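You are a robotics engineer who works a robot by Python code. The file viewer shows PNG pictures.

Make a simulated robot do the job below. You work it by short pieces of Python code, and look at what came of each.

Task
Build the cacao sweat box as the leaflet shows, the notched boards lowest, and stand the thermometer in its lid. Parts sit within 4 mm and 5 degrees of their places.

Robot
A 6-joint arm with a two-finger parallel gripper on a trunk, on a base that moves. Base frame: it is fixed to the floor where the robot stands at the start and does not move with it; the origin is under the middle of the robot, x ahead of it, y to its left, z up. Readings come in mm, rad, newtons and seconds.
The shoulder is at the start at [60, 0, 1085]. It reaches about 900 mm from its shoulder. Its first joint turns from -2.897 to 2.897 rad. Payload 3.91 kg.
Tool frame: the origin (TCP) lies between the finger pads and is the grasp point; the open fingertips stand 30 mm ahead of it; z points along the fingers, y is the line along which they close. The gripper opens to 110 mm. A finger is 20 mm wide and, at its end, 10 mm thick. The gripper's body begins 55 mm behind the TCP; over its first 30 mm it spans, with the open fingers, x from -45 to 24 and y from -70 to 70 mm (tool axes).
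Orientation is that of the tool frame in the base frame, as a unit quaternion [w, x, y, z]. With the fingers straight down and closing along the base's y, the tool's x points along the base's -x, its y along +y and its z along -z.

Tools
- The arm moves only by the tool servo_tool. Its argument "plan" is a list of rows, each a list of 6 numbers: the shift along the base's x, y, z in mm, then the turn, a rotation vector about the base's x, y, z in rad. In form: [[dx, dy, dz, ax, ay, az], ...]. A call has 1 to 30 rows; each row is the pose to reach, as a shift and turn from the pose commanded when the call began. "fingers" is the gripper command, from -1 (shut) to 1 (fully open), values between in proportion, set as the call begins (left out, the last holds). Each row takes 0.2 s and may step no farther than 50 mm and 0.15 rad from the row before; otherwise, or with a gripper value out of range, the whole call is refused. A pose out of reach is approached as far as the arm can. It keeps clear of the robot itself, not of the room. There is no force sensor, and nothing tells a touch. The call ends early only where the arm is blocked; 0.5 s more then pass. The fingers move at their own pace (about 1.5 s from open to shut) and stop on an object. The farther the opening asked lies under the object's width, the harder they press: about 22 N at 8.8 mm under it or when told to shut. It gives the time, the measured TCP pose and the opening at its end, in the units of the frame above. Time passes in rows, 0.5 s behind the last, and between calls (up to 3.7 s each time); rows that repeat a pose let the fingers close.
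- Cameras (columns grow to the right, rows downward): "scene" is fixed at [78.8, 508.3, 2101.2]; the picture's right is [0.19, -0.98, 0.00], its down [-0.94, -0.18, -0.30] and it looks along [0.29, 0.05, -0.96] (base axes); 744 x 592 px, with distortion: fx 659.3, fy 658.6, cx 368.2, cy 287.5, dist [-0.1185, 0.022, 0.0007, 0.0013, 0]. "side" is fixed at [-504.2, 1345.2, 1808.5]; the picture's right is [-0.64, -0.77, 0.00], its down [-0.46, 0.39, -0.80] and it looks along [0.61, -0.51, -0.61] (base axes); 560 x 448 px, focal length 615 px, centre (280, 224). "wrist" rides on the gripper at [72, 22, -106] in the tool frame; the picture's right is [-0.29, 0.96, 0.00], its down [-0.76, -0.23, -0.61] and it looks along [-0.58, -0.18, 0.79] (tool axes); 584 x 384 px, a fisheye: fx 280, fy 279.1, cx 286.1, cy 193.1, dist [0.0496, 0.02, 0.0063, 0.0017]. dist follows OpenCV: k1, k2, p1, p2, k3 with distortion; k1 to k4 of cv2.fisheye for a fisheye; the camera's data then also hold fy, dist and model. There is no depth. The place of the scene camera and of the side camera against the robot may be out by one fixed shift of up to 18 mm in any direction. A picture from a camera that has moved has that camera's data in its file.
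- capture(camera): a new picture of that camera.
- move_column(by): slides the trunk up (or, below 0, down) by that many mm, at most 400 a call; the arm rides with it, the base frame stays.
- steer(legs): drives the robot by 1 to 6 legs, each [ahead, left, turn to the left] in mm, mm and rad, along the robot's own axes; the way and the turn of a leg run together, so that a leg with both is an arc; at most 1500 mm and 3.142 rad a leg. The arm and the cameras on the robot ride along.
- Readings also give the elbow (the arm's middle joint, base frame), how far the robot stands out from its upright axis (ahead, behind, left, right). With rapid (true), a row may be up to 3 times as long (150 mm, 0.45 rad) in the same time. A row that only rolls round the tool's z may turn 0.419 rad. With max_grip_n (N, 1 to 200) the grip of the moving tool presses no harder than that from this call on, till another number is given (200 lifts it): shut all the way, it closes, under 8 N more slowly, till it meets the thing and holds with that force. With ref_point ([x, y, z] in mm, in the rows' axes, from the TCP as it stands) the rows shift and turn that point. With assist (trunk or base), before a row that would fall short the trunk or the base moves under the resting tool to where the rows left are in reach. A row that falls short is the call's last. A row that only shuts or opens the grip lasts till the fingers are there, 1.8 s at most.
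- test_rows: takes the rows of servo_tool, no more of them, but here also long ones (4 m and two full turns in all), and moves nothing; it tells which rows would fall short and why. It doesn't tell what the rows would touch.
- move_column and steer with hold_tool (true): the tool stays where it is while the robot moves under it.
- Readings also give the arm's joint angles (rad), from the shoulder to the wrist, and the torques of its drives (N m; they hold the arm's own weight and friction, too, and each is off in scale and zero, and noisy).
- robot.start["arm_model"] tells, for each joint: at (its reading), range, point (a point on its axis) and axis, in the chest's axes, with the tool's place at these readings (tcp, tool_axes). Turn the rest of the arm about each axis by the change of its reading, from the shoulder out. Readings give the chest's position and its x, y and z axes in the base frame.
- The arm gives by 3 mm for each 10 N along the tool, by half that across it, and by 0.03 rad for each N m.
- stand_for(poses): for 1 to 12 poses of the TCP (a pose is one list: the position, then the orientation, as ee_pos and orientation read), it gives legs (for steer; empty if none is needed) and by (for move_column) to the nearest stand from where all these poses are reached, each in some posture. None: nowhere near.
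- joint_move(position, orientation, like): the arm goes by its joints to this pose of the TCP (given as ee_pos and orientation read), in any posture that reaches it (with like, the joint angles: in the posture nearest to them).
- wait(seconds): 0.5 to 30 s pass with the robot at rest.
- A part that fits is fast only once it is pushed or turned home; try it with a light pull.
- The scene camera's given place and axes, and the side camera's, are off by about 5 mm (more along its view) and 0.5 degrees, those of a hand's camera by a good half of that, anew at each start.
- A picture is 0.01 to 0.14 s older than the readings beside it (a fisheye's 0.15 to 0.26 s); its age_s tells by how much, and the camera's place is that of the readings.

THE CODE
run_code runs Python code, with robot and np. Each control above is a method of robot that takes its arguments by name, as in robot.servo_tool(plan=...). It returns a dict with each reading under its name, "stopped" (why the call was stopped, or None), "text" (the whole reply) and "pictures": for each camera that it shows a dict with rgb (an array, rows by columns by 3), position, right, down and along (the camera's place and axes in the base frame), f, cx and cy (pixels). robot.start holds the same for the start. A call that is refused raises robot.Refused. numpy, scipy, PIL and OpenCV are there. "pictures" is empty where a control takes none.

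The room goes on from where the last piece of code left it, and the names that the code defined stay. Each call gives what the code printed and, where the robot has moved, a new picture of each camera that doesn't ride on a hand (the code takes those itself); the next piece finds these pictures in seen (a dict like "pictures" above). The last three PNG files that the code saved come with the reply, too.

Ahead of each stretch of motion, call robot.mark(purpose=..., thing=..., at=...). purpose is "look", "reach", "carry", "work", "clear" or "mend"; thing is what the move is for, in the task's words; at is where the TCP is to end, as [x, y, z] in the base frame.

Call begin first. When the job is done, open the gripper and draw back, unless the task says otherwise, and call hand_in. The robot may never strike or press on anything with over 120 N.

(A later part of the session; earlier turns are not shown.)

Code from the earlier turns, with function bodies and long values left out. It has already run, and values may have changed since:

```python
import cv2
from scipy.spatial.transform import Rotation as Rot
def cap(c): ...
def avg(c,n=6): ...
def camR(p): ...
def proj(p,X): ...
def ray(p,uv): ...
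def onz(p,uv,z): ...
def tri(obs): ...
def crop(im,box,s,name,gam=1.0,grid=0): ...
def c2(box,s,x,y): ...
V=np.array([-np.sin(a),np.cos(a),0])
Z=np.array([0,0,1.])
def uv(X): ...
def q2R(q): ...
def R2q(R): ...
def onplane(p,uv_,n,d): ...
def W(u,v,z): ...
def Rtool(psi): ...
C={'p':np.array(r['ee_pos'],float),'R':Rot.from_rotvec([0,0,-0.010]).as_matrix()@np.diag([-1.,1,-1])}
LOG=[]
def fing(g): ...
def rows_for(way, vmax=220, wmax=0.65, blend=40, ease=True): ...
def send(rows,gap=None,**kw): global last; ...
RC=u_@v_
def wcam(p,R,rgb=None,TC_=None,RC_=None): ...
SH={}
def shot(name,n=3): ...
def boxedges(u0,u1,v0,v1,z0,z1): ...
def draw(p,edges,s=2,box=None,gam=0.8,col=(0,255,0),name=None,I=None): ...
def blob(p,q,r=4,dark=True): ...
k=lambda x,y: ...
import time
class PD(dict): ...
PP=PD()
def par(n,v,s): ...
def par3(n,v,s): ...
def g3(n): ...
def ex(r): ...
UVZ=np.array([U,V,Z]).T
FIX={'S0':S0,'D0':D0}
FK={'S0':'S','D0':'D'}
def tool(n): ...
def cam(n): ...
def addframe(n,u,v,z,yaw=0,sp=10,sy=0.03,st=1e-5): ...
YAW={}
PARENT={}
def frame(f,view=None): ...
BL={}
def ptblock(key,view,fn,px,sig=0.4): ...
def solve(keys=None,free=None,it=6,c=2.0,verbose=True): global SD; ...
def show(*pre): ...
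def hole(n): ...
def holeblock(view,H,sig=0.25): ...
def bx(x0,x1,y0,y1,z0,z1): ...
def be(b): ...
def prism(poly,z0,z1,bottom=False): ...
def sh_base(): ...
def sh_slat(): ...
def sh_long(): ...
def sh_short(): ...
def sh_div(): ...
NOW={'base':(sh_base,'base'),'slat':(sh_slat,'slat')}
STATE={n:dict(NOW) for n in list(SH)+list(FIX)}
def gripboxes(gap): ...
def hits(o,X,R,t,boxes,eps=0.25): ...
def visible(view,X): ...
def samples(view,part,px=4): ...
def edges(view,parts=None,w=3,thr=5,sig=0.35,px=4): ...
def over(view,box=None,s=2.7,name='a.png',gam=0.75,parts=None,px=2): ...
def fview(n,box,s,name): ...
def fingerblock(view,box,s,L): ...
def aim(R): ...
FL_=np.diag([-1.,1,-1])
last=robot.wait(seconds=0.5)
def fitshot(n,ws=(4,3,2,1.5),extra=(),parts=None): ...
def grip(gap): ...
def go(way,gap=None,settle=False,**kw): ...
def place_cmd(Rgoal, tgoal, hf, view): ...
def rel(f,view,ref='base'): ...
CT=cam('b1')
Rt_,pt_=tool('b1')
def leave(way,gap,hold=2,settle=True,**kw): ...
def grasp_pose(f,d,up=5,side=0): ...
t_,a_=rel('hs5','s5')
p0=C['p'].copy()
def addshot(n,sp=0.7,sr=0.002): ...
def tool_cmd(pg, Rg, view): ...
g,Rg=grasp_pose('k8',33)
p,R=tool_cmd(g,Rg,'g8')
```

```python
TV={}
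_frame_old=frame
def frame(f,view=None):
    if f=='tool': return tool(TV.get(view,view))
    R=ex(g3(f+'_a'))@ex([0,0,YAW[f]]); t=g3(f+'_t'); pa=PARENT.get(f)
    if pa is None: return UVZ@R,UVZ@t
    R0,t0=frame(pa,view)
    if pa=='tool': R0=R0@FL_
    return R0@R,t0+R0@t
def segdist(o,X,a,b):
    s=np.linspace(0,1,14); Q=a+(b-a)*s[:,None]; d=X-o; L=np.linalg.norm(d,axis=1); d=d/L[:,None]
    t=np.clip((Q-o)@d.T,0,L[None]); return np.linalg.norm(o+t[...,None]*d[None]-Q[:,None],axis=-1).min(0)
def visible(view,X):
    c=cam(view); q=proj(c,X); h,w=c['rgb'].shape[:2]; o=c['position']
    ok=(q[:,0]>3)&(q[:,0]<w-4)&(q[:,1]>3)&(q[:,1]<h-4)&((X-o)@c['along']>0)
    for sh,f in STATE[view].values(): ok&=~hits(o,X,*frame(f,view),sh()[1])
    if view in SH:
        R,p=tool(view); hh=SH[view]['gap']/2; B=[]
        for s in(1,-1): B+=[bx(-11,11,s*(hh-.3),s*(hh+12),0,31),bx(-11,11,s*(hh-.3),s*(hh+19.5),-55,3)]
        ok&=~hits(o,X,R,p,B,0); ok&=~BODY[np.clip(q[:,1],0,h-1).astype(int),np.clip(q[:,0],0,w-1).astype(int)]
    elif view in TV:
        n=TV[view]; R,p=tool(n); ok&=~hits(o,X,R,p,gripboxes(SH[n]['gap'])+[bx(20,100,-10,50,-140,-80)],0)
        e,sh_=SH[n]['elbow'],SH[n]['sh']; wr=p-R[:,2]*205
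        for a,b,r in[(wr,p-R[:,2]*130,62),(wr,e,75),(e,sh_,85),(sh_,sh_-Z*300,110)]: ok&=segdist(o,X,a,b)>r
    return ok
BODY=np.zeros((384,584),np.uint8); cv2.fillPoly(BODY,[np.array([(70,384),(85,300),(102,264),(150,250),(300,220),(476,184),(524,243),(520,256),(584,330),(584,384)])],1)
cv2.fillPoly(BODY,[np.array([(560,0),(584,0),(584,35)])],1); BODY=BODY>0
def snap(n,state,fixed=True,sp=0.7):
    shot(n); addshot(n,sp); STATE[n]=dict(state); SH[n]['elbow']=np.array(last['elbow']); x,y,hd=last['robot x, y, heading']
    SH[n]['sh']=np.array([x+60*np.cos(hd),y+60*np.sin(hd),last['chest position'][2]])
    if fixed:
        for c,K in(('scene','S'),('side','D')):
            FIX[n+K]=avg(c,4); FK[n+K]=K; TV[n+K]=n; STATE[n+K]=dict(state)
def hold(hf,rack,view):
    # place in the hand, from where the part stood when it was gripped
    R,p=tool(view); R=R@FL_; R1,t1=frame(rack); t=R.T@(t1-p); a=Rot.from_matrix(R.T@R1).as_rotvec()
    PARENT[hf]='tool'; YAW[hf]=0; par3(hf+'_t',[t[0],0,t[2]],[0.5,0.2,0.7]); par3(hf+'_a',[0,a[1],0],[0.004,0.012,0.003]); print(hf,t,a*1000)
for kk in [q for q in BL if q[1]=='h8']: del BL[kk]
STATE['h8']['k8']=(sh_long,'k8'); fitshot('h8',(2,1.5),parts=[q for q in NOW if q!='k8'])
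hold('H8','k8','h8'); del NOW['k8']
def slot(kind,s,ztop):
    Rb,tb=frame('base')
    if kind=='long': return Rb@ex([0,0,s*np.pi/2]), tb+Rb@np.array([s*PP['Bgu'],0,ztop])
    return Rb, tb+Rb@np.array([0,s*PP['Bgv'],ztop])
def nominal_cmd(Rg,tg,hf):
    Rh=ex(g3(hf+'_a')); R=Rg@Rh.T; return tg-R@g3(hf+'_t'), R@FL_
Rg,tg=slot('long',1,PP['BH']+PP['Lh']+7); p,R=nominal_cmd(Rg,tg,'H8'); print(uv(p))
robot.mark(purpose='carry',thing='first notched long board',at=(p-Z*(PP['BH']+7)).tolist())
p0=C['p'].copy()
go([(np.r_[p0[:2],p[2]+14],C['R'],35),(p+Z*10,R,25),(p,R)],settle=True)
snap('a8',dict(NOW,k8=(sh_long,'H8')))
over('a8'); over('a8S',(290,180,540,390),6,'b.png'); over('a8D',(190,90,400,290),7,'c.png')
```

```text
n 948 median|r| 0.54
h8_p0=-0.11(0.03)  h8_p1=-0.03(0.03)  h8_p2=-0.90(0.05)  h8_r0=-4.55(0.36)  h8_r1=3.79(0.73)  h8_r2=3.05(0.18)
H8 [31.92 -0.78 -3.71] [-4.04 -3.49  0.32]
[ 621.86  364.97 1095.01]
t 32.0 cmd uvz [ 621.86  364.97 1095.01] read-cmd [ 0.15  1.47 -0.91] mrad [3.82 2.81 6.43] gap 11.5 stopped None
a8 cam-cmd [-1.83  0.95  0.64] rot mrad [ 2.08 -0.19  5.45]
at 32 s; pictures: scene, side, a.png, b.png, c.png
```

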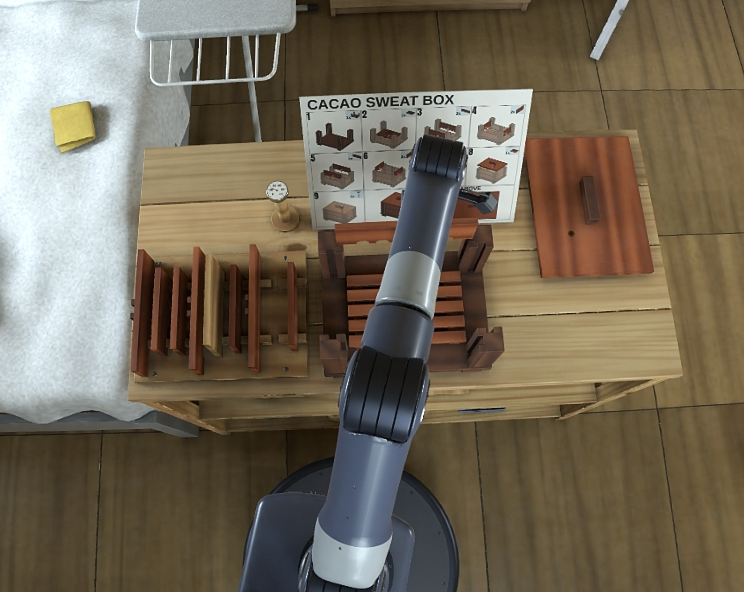

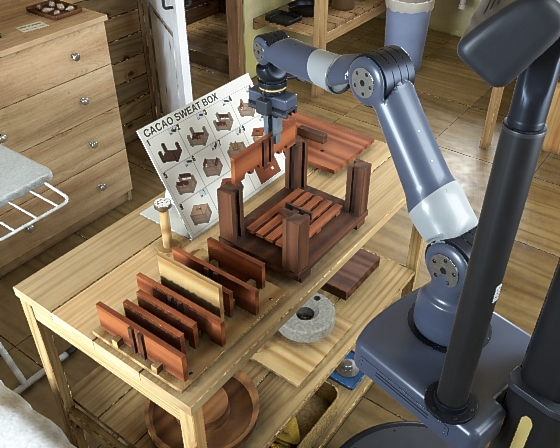

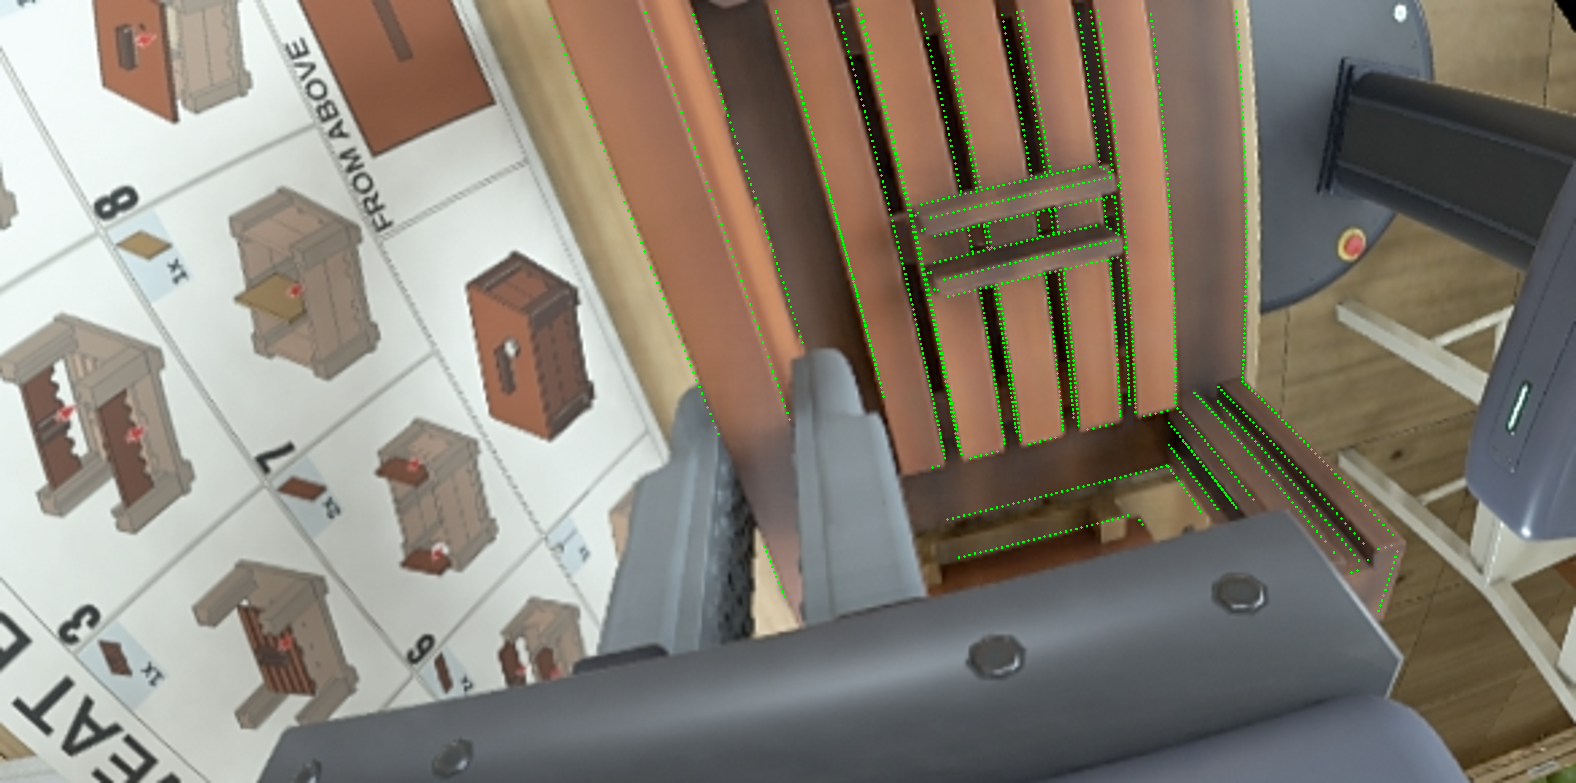

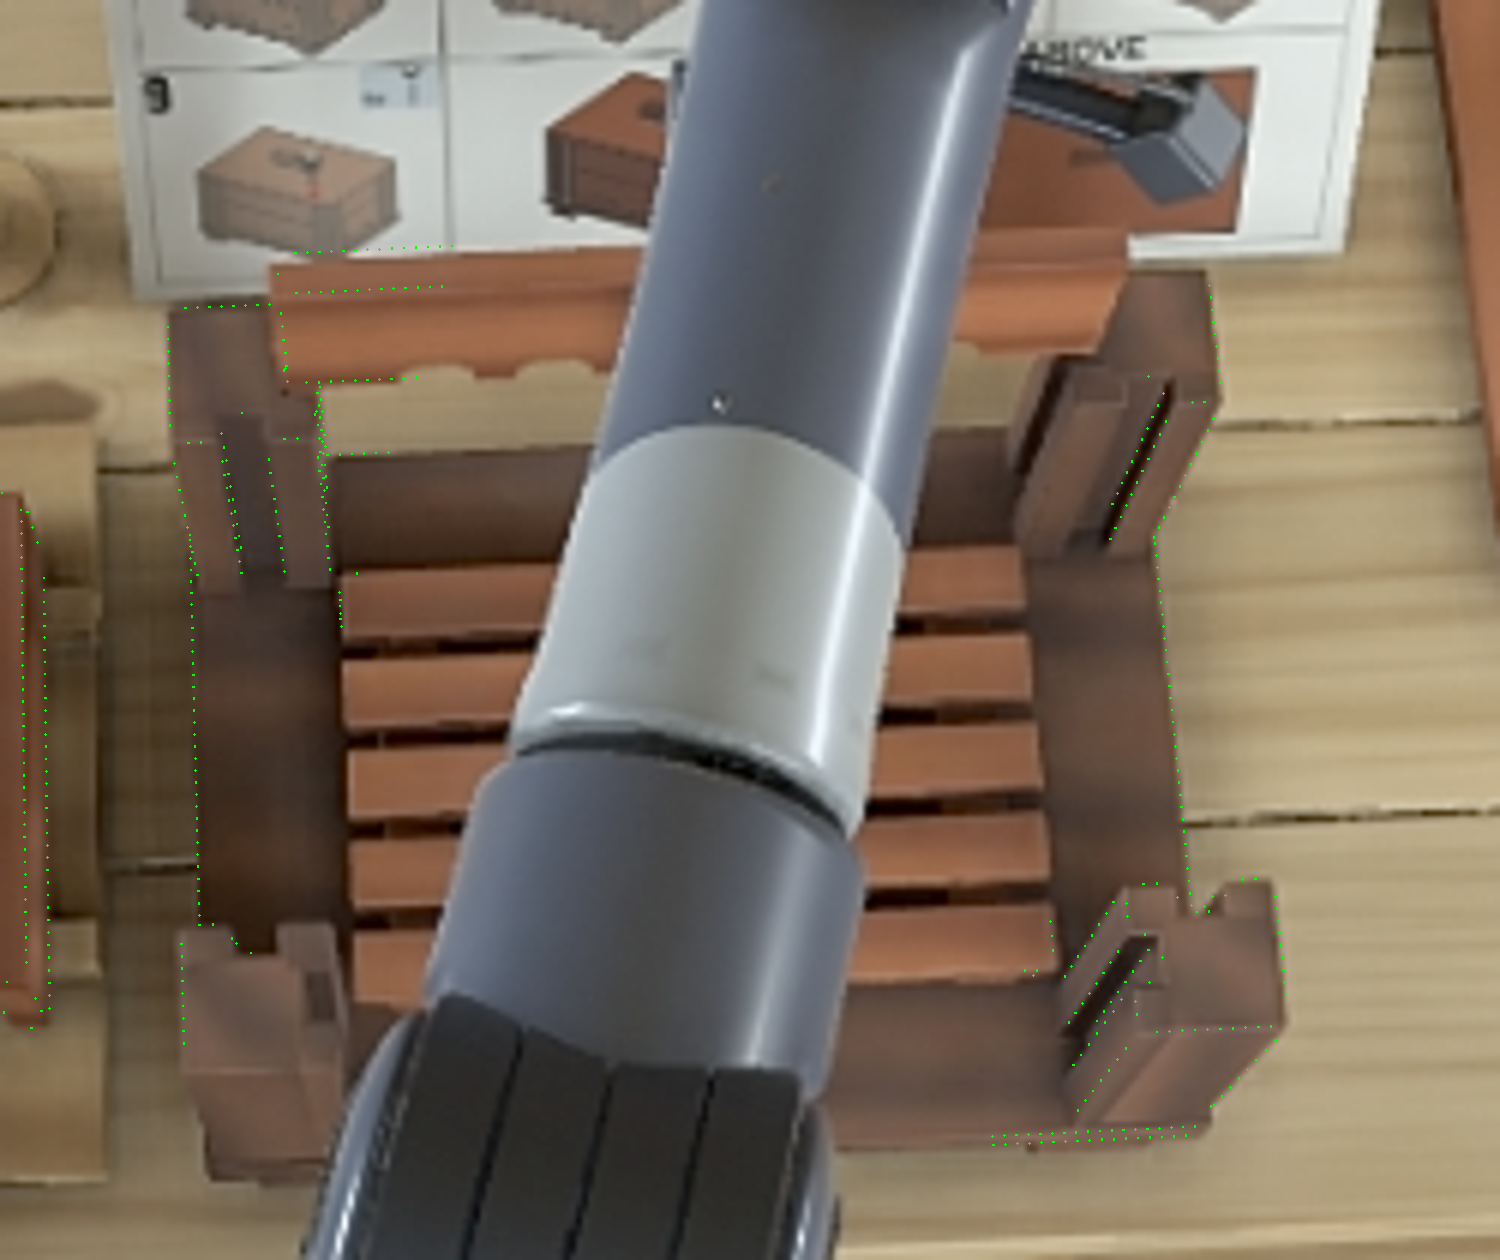

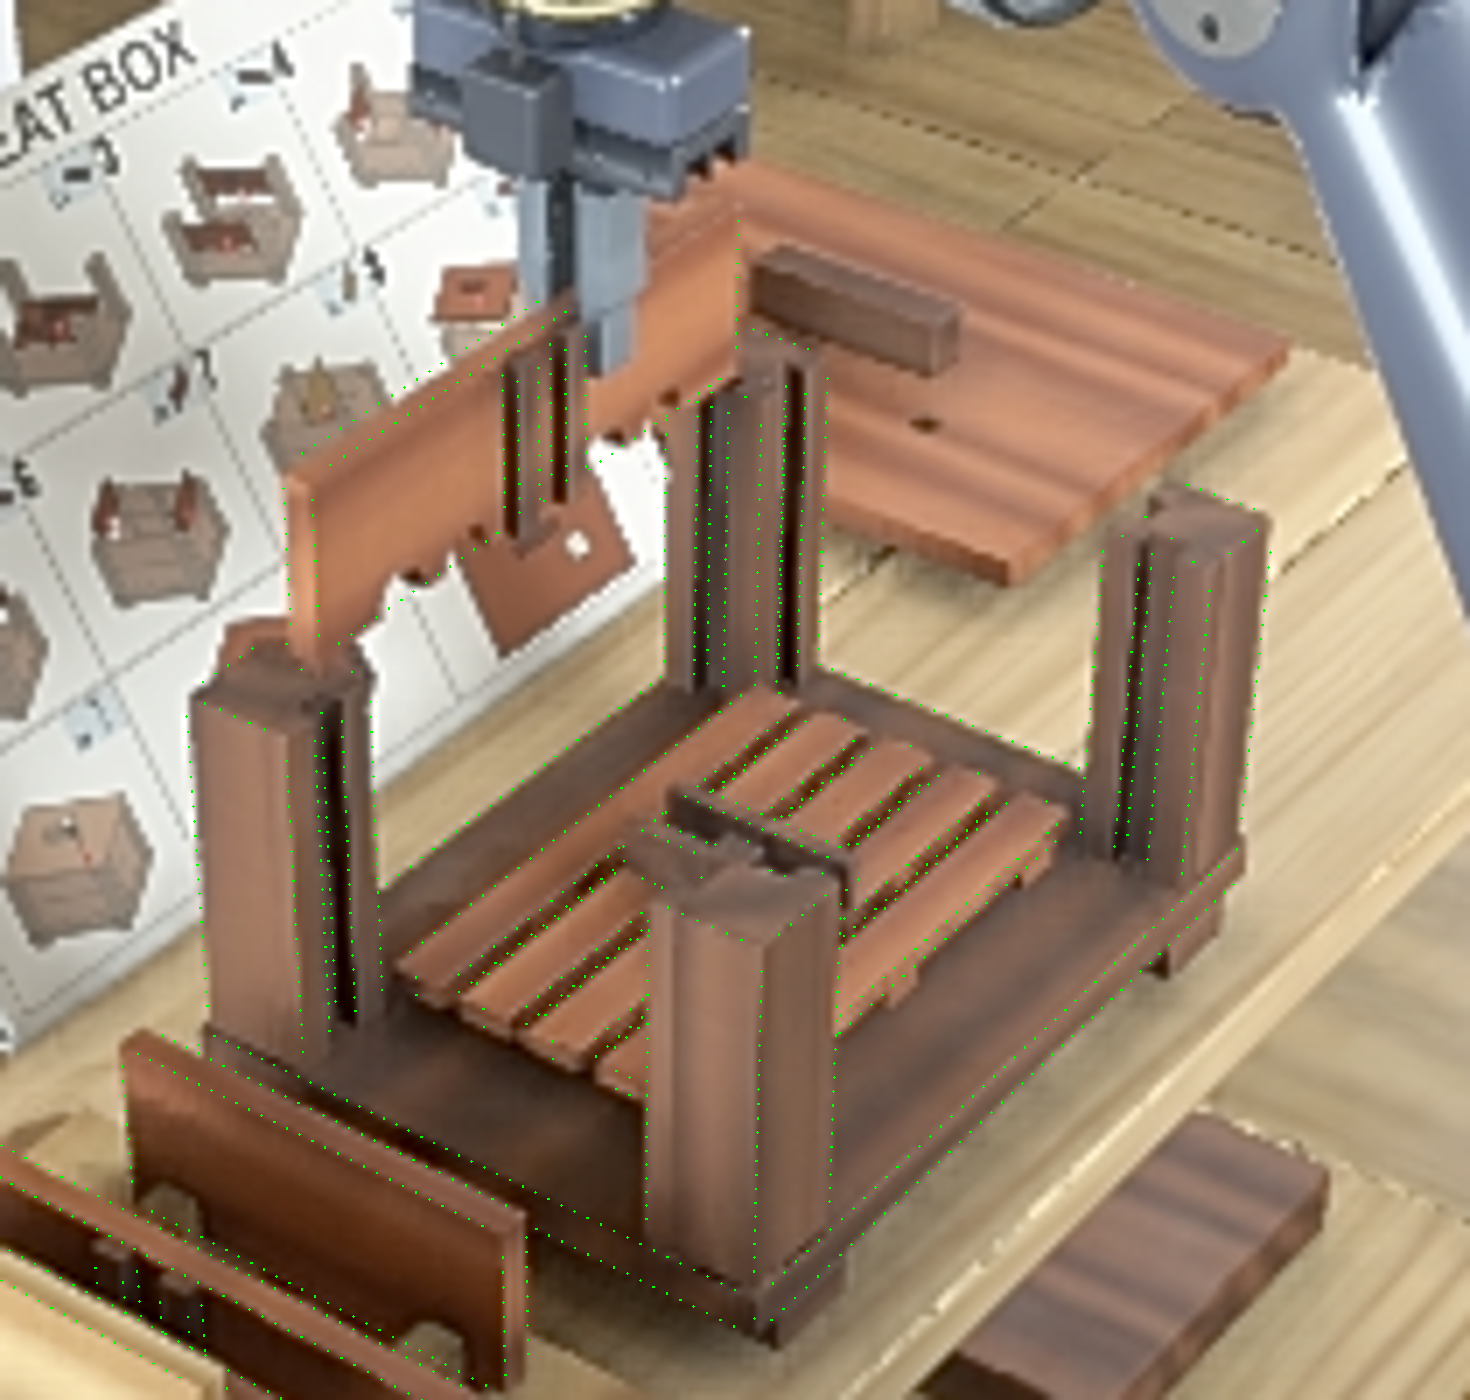

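```python
def sh_notch():
    E,Bx=sh_long(); L=PP['LL']; t=PP['Lt']/2; h=PP['Lh']
    keep=~((abs(E[:,0,2]+h)<1e-9)&(abs(E[:,1,2]+h)<1e-9)&(abs(E[:,0,0]-E[:,1,0])>100))
    X=[[(a,y,-h),(b,y,-h)] for y in(t,-t) for a,b in[(-L,-87),(87,L),(-26,26)]]
    return np.concatenate([E[keep],np.array(X)]),Bx
def visible(view,X):
    c=cam(view); q=proj(c,X); h,w=c['rgb'].shape[:2]; o=c['position']
    ok=(q[:,0]>3)&(q[:,0]<w-4)&(q[:,1]>3)&(q[:,1]<h-4)&((X-o)@c['along']>0)
    for sh,f in STATE[view].values(): ok&=~hits(o,X,*frame(f,view),sh()[1])
    if view in SH:
        R,p=tool(view); hh=SH[view]['gap']/2; B=[]
        for s in(1,-1): B+=[bx(-11,11,s*(hh-.3),s*(hh+12),0,31),bx(-11,11,s*(hh-.3),s*(hh+19.5),-55,3)]
        ok&=~hits(o,X,R,p,B,0); ok&=~BODY[np.clip(q[:,1],0,h-1).astype(int),np.clip(q[:,0],0,w-1).astype(int)]
    elif view in TV:
        n=TV[view]; R,p=tool(n); ok&=~hits(o,X,R,p,gripboxes(SH[n]['gap'])+[bx(20,100,-10,50,-140,-80)],0)
        e,sh_=SH[n]['elbow'],SH[n]['sh']; wr=p-R[:,2]*205
        for a,b,r in[(wr,p-R[:,2]*130,48),(wr,(wr+e)/2,46),((wr+e)/2,e,56),(e,sh_,68),(sh_,sh_-Z*300,100)]: ok&=segdist(o,X,a,b)>r
    return ok
NOW['k4']=(sh_notch,'k4')
for v_ in STATE:
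    for kk in('k4','k8'):
        if kk in STATE[v_]: STATE[v_][kk]=(sh_notch,STATE[v_][kk][1])
for v_ in ('a8','a8S','a8D'): 
    pass
def fitall(n,hf=None,ws=(3,2,1.5),extra=()):
    vs=[v for v in(n,n+'S',n+'D') if v in STATE]; ex_=tuple(extra)+((hf+'_',) if hf else ())
    for w in ws:
        for v in vs: edges(v,w=w if v==n else min(w,2),px=4 if v==n else 3)
        solve(keys=lambda k:k[1] in vs,free=lambda q:q.startswith((n+'_',)+ex_),it=3,verbose=w==ws[-1])
    show(n+'_',*ex_)
fitall('a8','H8')
def offs(hf,view,kind,s):
    R0,t0=slot(kind,s,0); R1,t1=frame(hf,view); L=PP['LL'] if kind=='long' else PP['Ls']
    print('bottom corners (along, across, above floor):',*[R0.T@(t1+R1@np.array([x,0,-PP['Lh']])-t0)-[x,0,0] for x in(-L,L)],'mrad',Rot.from_matrix(R0.T@R1).as_rotvec()*1000)
offs('H8','a8','long',1)
t0=time.time()
for v_ in ('S0','D0','r1','b1','g8','h8','s4'): edges(v_,w=1.5,parts=None if v_!='h8' else [q for q in NOW])
solve(it=3); print(time.time()-t0)
show('base','m','a8','H8','slatB','L','B'); offs('H8','a8','long',1)
over('a8'); over('a8S',(310,200,510,290),8,'b.png',px=1); over('a8D',(205,100,320,210),12,'c.png',px=1)
```

```text
n 621 median|r| 0.42
a8_p0=-1.44(0.23)  a8_p1=2.20(0.27)  a8_p2=-1.83(0.36)  a8_r0=-3.06(1.19)  a8_r1=0.53(1.18)  a8_r2=-3.78(0.66)
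H8_t0=31.86(0.39)  H8_t1=0.24(0.12)  H8_t2=-4.28(0.41)  H8_a0=-0.14(2.18)  H8_a1=3.10(5.79)  H8_a2=-0.10(1.63)
bottom corners (along, across, above floor): [  1.46   2.06 145.33] [  1.45   1.12 143.01] mrad [ 0.39  9.66 -3.88]
n 12253 median|r| 0.42
6.405019283294678
base_t0=527.33(0.38)  base_t1=396.93(0.32)  base_t2=875.72(0.64)  base_a2=-2.98(1.13)
mT0=-1.96(0.28)  mT1=-0.86(0.16)  mT2=0.88(0.56)  mR0=5.10(0.76)  mR1=-3.94(0.87)  mR2=-7.36(1.16)
a8_p0=-0.36(0.42)  a8_p1=1.23(0.46)  a8_p2=-1.43(0.45)  a8_r0=-1.98(1.36)  a8_r1=1.04(1.34)  a8_r2=-1.79(1.05)
H8_t0=31.95(0.41)  H8_t1=0.14(0.14)  H8_t2=-4.31(0.52)  H8_a0=0.08(2.27)  H8_a1=2.93(6.26)  H8_a2=-0.42(1.83)
slatB_t0=0.62(0.10)  slatB_t1=-0.53(0.21)  slatB_t2=18.38(0.18)  slatB_a2=0.71(0.82)
LL=120.30(0.22)  Lt=12.14(0.04)  Lh=69.01(0.24)  Ls=80.41(0.16)  Lcg=7.63(0.28)  Lcw=11.53(0.37)  Lcd=6.52(0.15)  Lct=0.13(0.32)
Bgu=95.09(0.14)  Bgv=135.29(0.19)  Blo=14.49(0.08)  Bli=14.69(0.09)  Bgw=14.02(0.09)  Bgd=8.78(0.16)  BH=140.18(0.24)  Bpu=119.52(0.18)  Bpv=159.91(0.22)  Bpt=16.15(0.14)
bottom corners (along, across, above floor): [  0.91   1.25 145.39] [  0.9    0.71 143.37] mrad [ 1.12  8.41 -2.25]
at 32 s; pictures: a.png, b.png, c.png
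```

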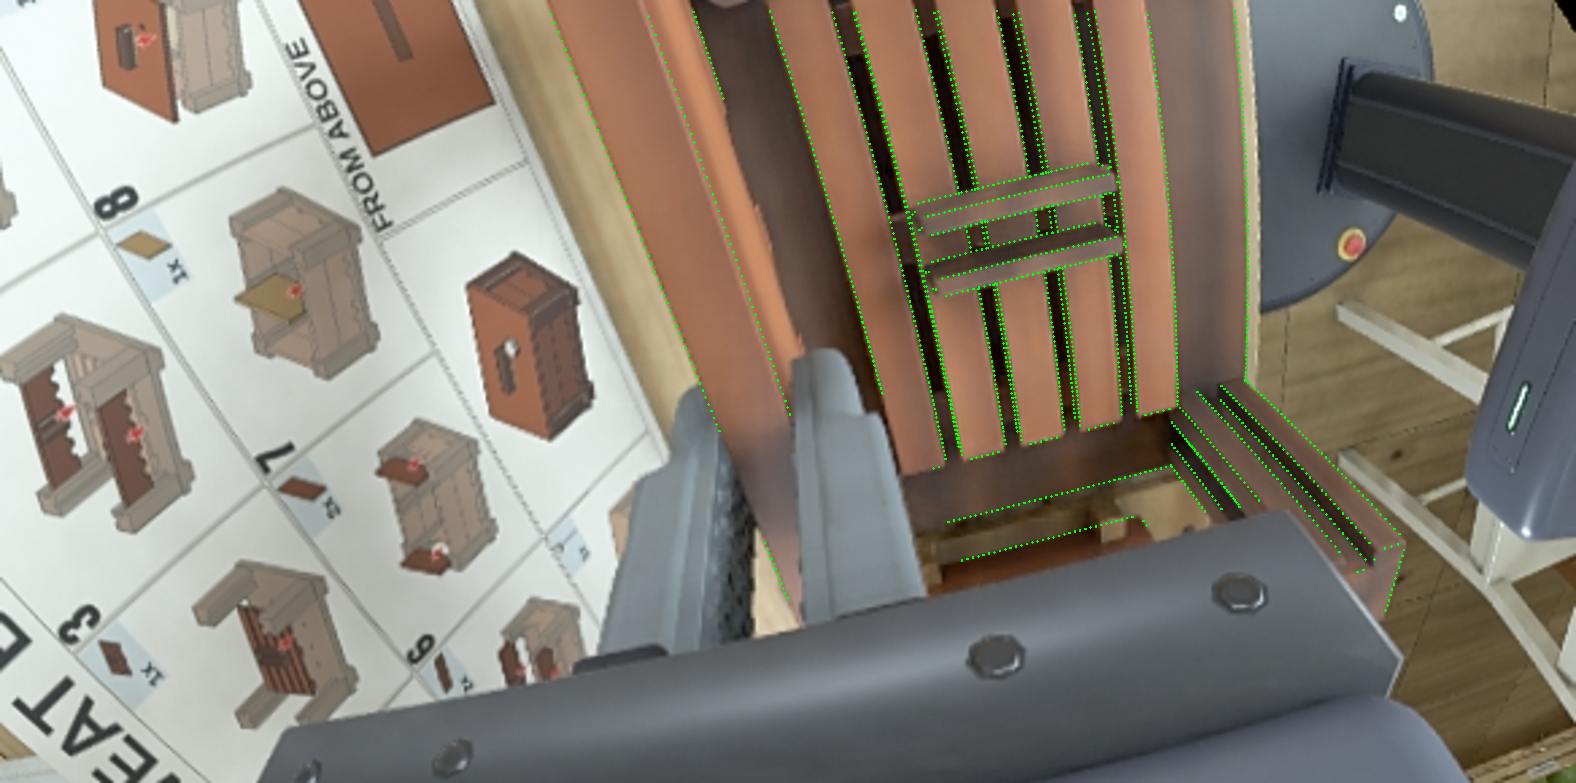

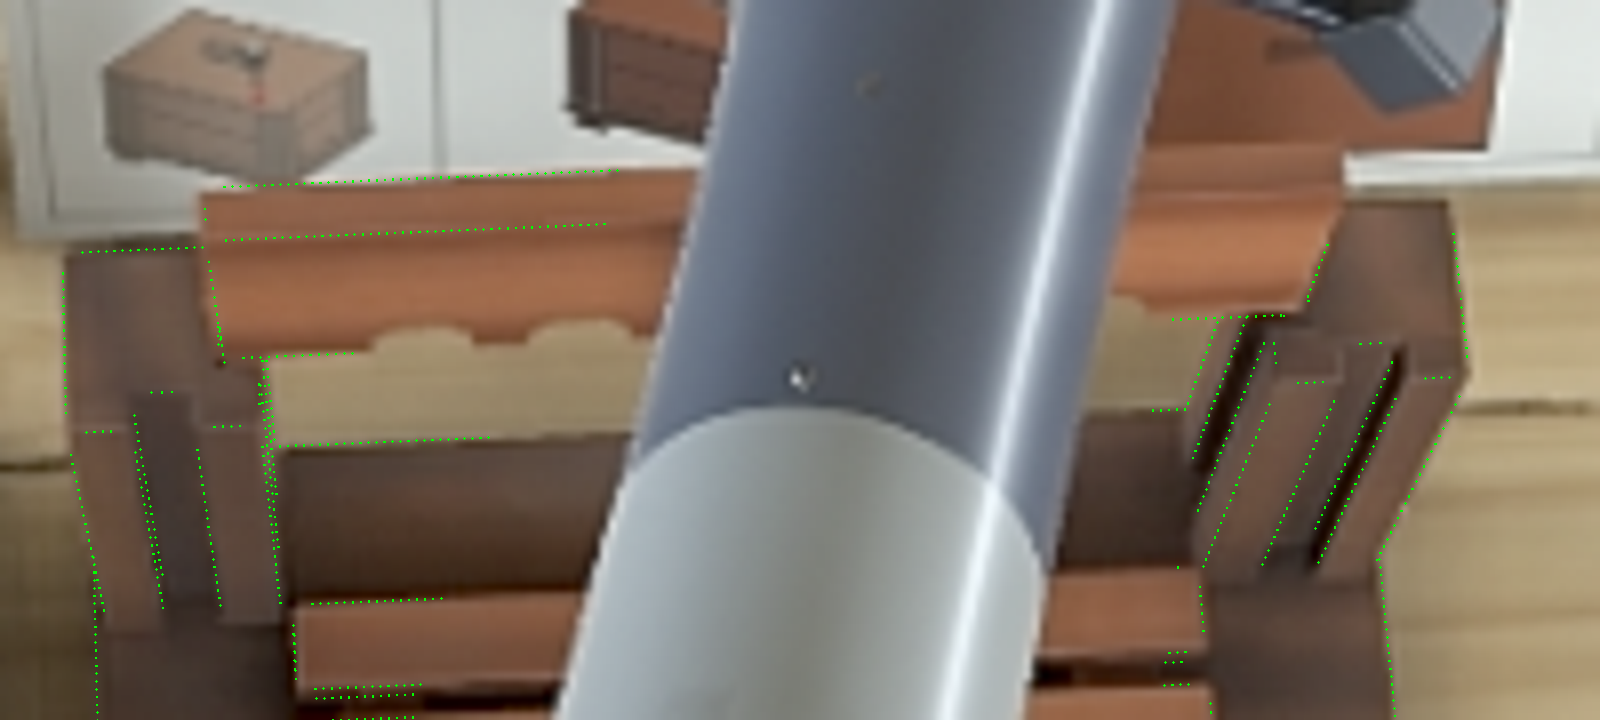

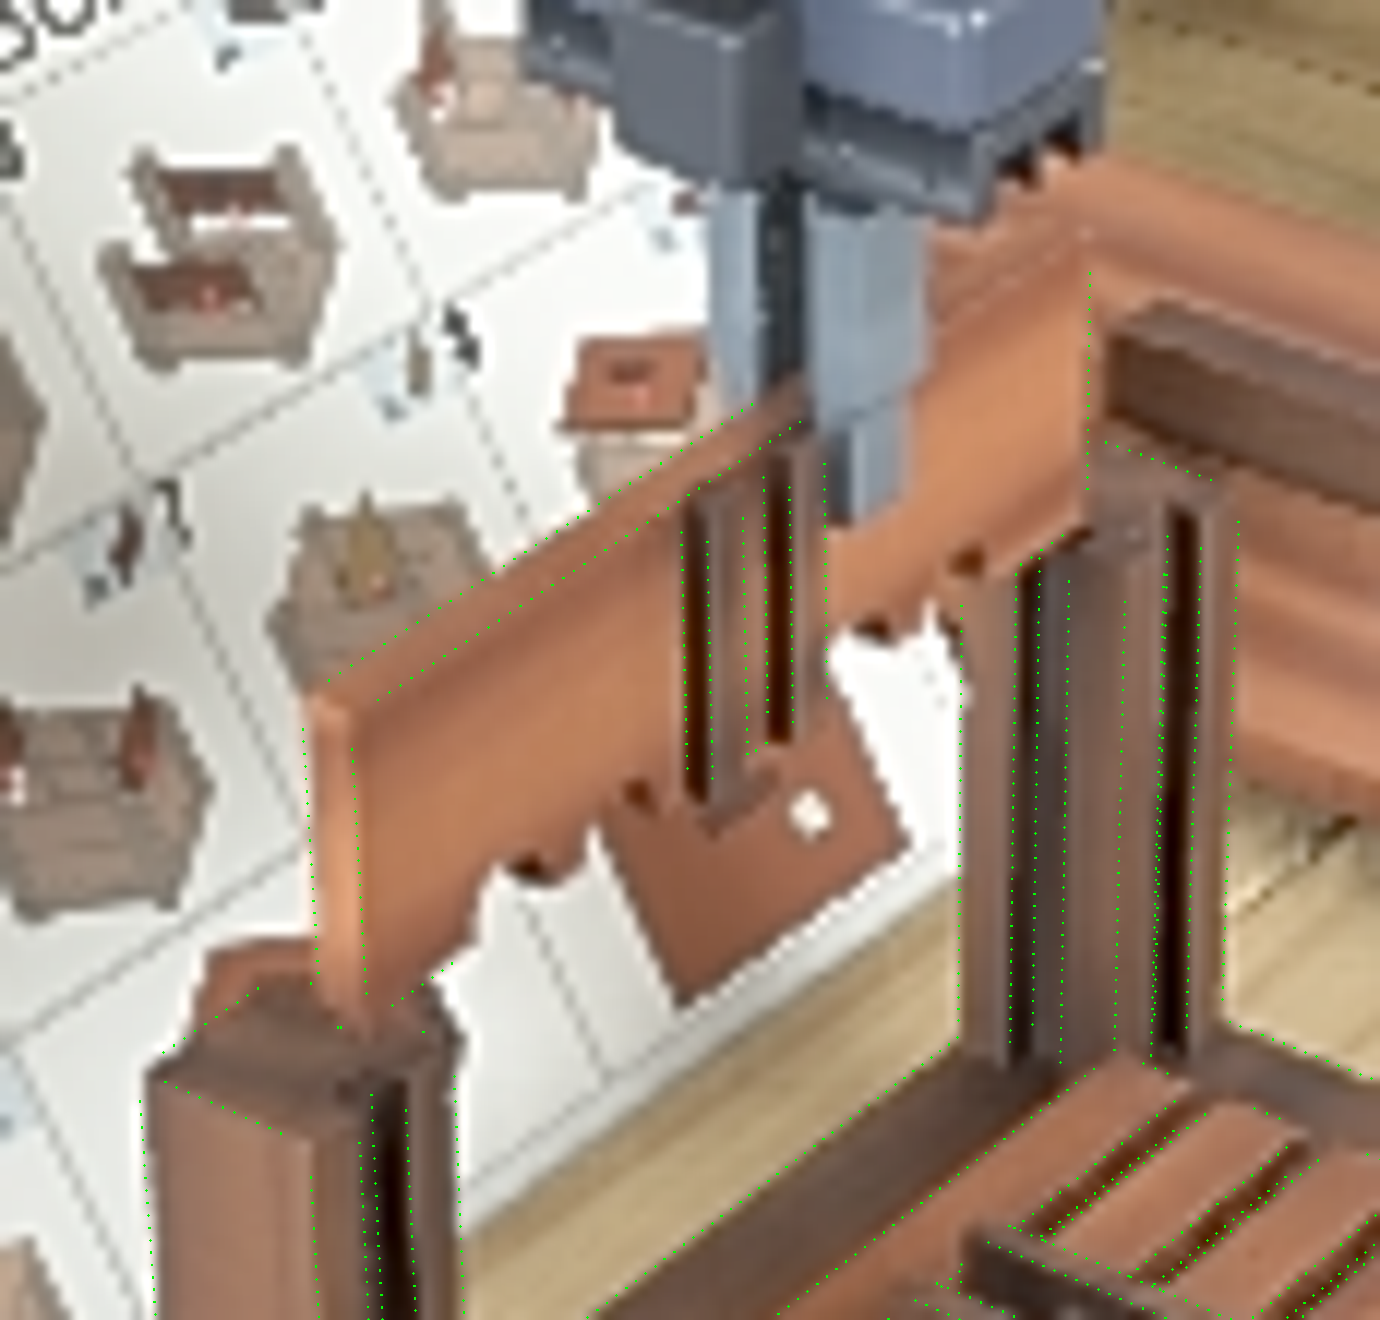

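```python
def delta(p,R): return np.r_[p-C['p'],Rot.from_matrix(R@C['R'].T).as_rotvec()]
def enter(hf,view,kind,s,depth=12,Lh=None):
    Rg,tg=slot(kind,s,PP['BH']+PP['Lh']+4); p,R=place_cmd(Rg,tg,hf,view); d=delta(p,R); print('correction',uv(d[:3]),uv(d[3:])*1000)
    dz=np.r_[Z,0,0,0]; rows=[d,d]+[d-dz*x for x in np.linspace(0,4+depth,5)[1:]]; rows+=[rows[-1]]*2
    return send(rows)
enter('H8','a8','long',1)
def rehold(new,old):
    PARENT[new]='tool'; YAW[new]=0; par3(new+'_t',g3(old+'_t'),[1,0.2,2]); par3(new+'_a',g3(old+'_a'),[0.004,0.03,0.003])
rehold('I8','H8'); snap('i8',dict(NOW,k8=(sh_notch,'I8'))); fitall('i8','I8'); offs('I8','i8','long',1)
print([l['r']['joint torques'] for l in LOG[-2:]])
over('i8'); over('i8S',(310,200,510,290),8,'b.png',px=1); over('i8D',(205,100,320,210),12,'c.png',px=1)
```

```text
correction [ 0.97 -1.53 -0.47] [ 8.4  -1.14  2.25]
t 33.7 cmd uvz [ 622.83  363.44 1078.54] read-cmd [1.66 0.88 0.46] mrad [2.6  4.52 1.39] gap 11.5 stopped None
i8 cam-cmd [-0.11 -1.12 -0.06] rot mrad [0.41 2.42 1.36]
n 659 median|r| 0.36
i8_p0=0.41(0.21)  i8_p1=0.52(0.27)  i8_p2=0.09(0.35)  i8_r0=1.63(1.23)  i8_r1=3.70(1.15)  i8_r2=3.02(0.64)
I8_t0=32.39(0.58)  I8_t1=0.03(0.14)  I8_t2=-4.61(0.49)  I8_a0=1.86(2.17)  I8_a1=9.22(6.51)  I8_a2=-3.22(1.73)
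bottom corners (along, across, above floor): [ -0.46  -0.65 129.84] [ -0.46  -0.16 129.19] mrad [4.44 2.69 2.01]
[[1.55, -23.2, 0.28, -9.02, 0.21, 0.09, -0.08], [-0.38, -23.57, 1.12, -9.67, 0.14, 0.01, -0.08]]
at 34 s; pictures: scene, side, a.png, b.png, c.png
```

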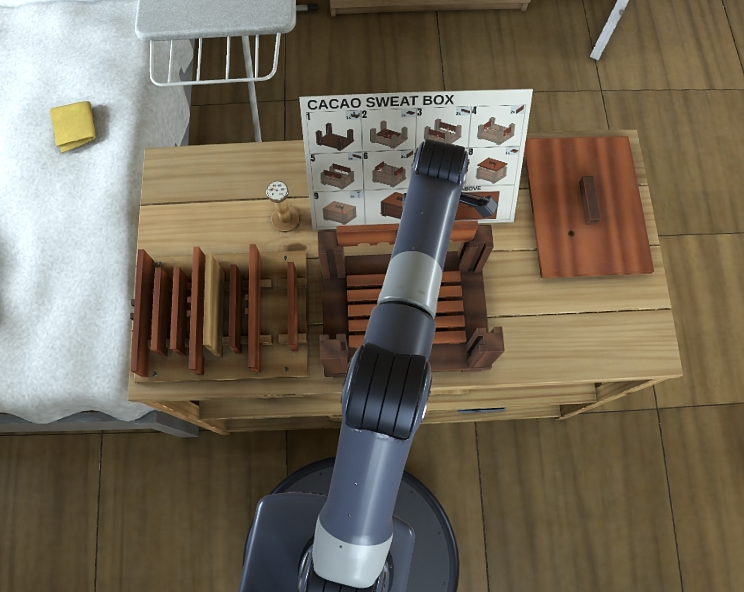

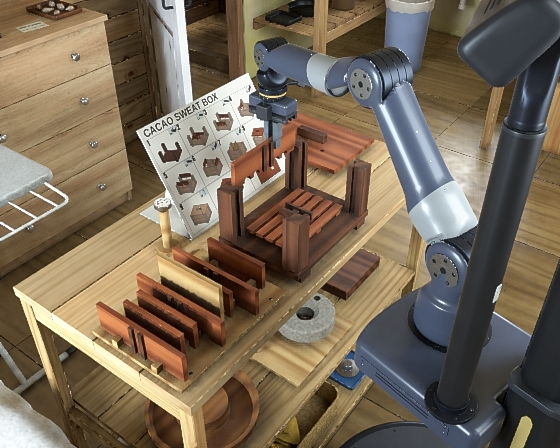

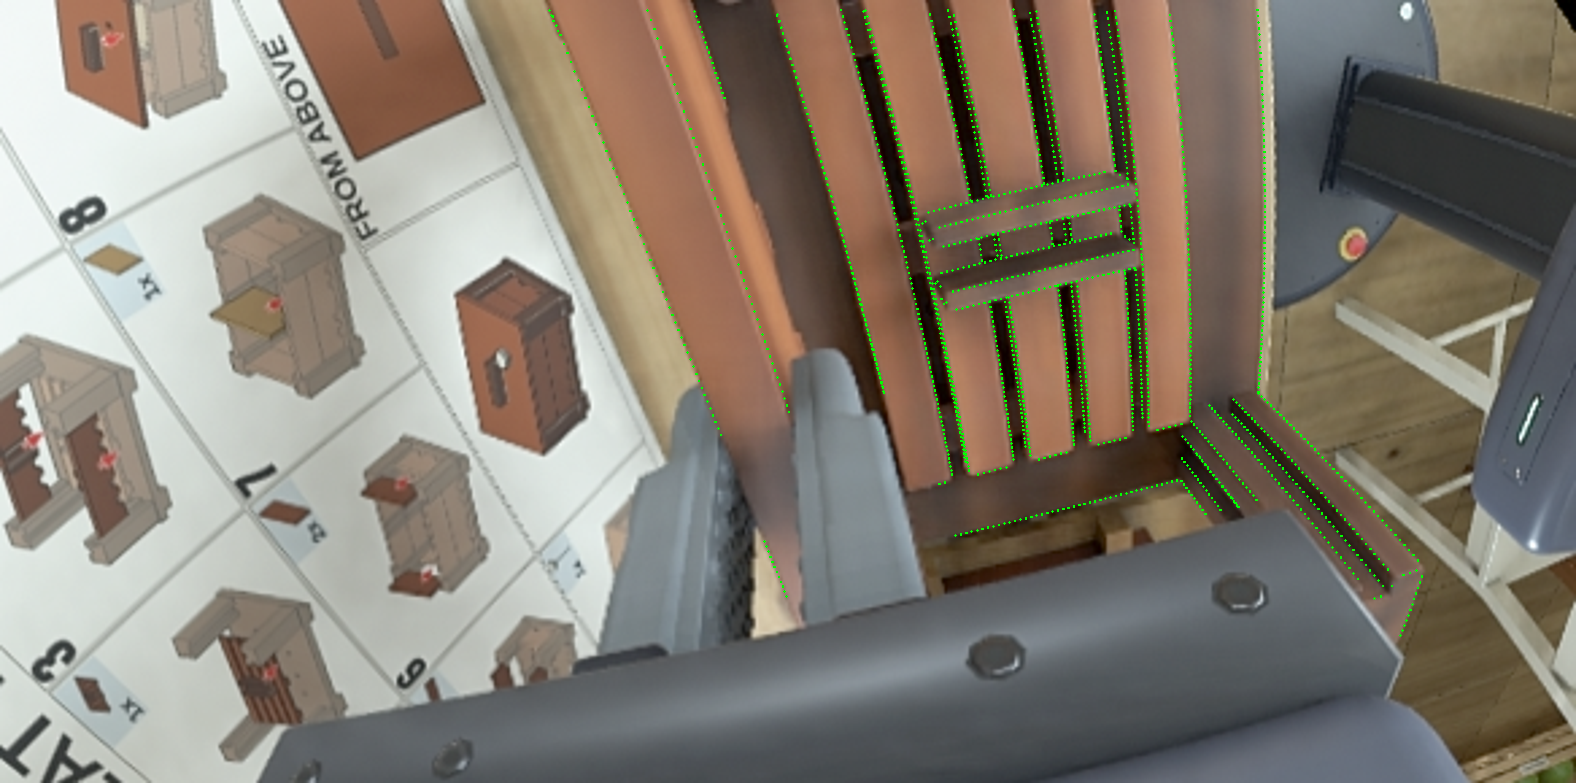

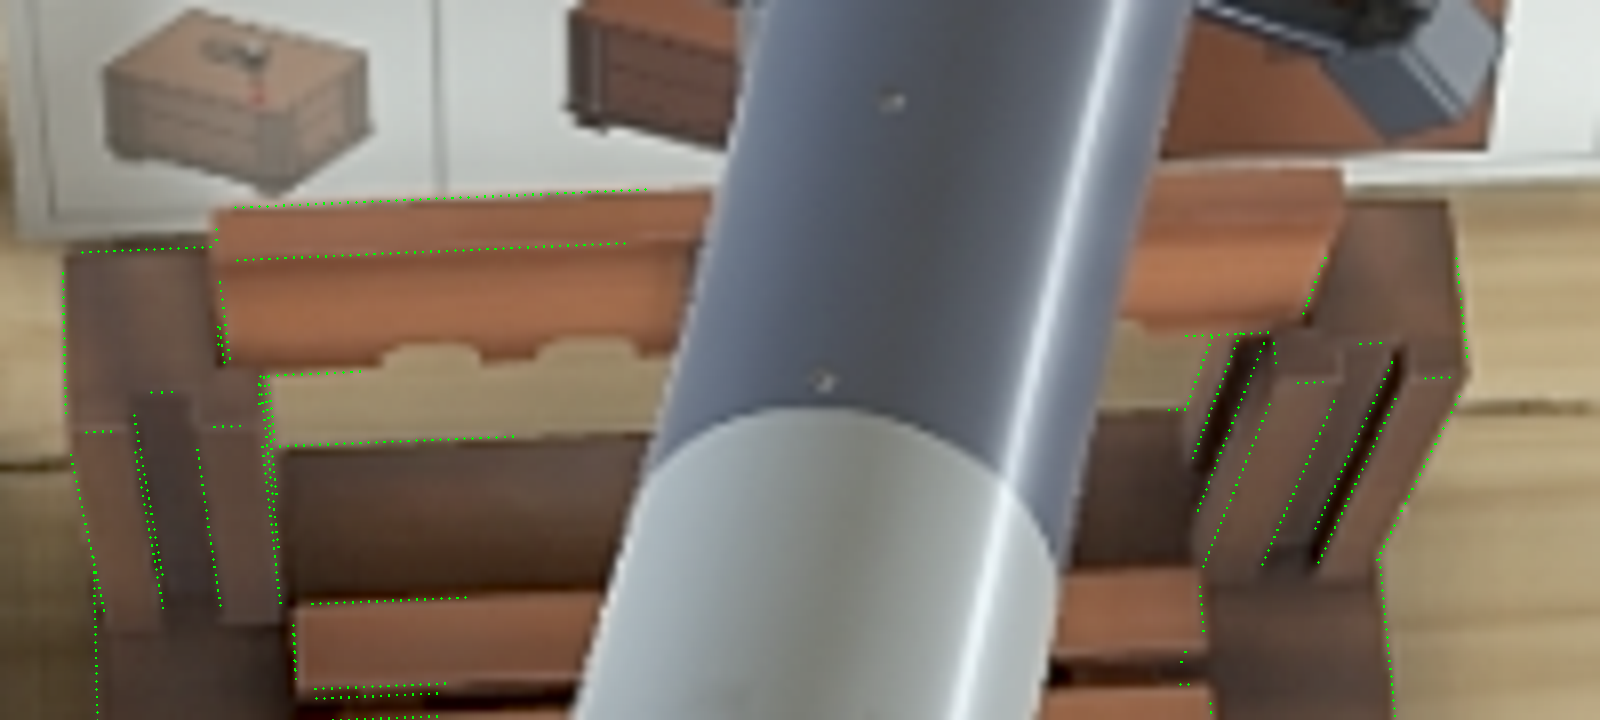

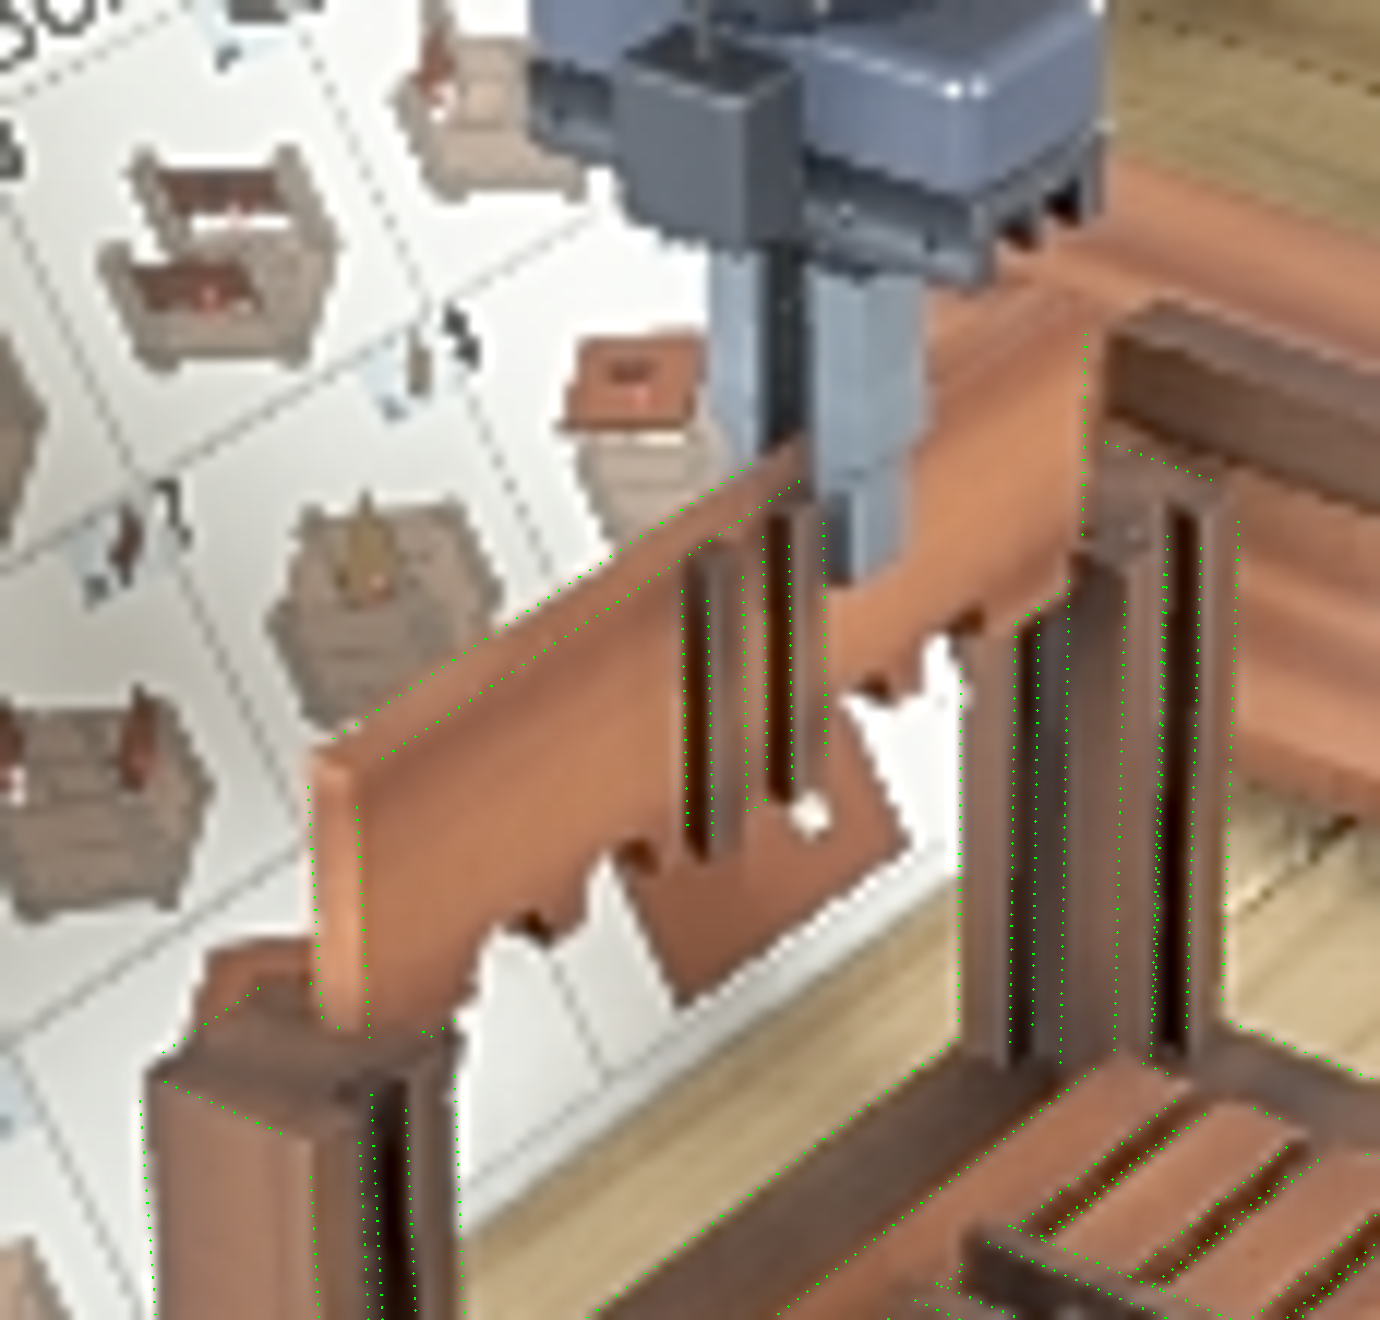

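```python
def seat(hf,view,kind,s,zb,press=0.6):
    Rg,tg=slot(kind,s,zb+PP['Lh']-press); p,R=place_cmd(Rg,tg,hf,view); d=delta(p,R); print('to go',uv(d[:3]),uv(d[3:])*1000)
    d[:2]*=0.6; d[3:]*=0.6
    return go([(C['p']+d[:3],ex(d[3:])@C['R'])],vmax=110,settle=True)
seat('I8','i8','long',1,0)
rehold('J8','I8'); snap('j8',dict(NOW,k8=(sh_notch,'J8'))); fitall('j8','J8'); offs('J8','j8','long',1)
print([l['r']['joint torques'] for l in LOG[-2:]])
over('j8')
```

```text
to go [  -0.79    0.26 -130.2 ] [ 2.67 -4.45 -2.01]
t 35.8 cmd uvz [622.35 363.6  948.34] read-cmd [-0.27  1.39  3.56] mrad [-2.8  -0.91  2.58] gap 11.5 stopped None
j8 cam-cmd [-1.08  0.73  3.12] rot mrad [-0.83 -2.44  1.39]
n 826 median|r| 0.51
j8_p0=-1.04(0.06)  j8_p1=0.60(0.04)  j8_p2=2.50(0.09)  j8_r0=1.91(0.53)  j8_r1=-6.29(0.73)  j8_r2=0.52(0.26)
J8_t0=32.21(0.95)  J8_t1=-0.03(0.16)  J8_t2=-5.20(0.67)  J8_a0=3.54(2.18)  J8_a1=14.20(11.70)  J8_a2=-2.84(2.15)
bottom corners (along, across, above floor): [-0.59  0.69  1.87] [-0.59  0.36  0.49] mrad [-6.53  5.74 -1.35]
[[-0.38, -23.57, 1.12, -9.67, 0.14, 0.01, -0.08], [2.23, -20.79, 0.89, -6.94, -0.01, -0.17, -0.09]]
at 36 s; pictures: scene, side, a.png
```

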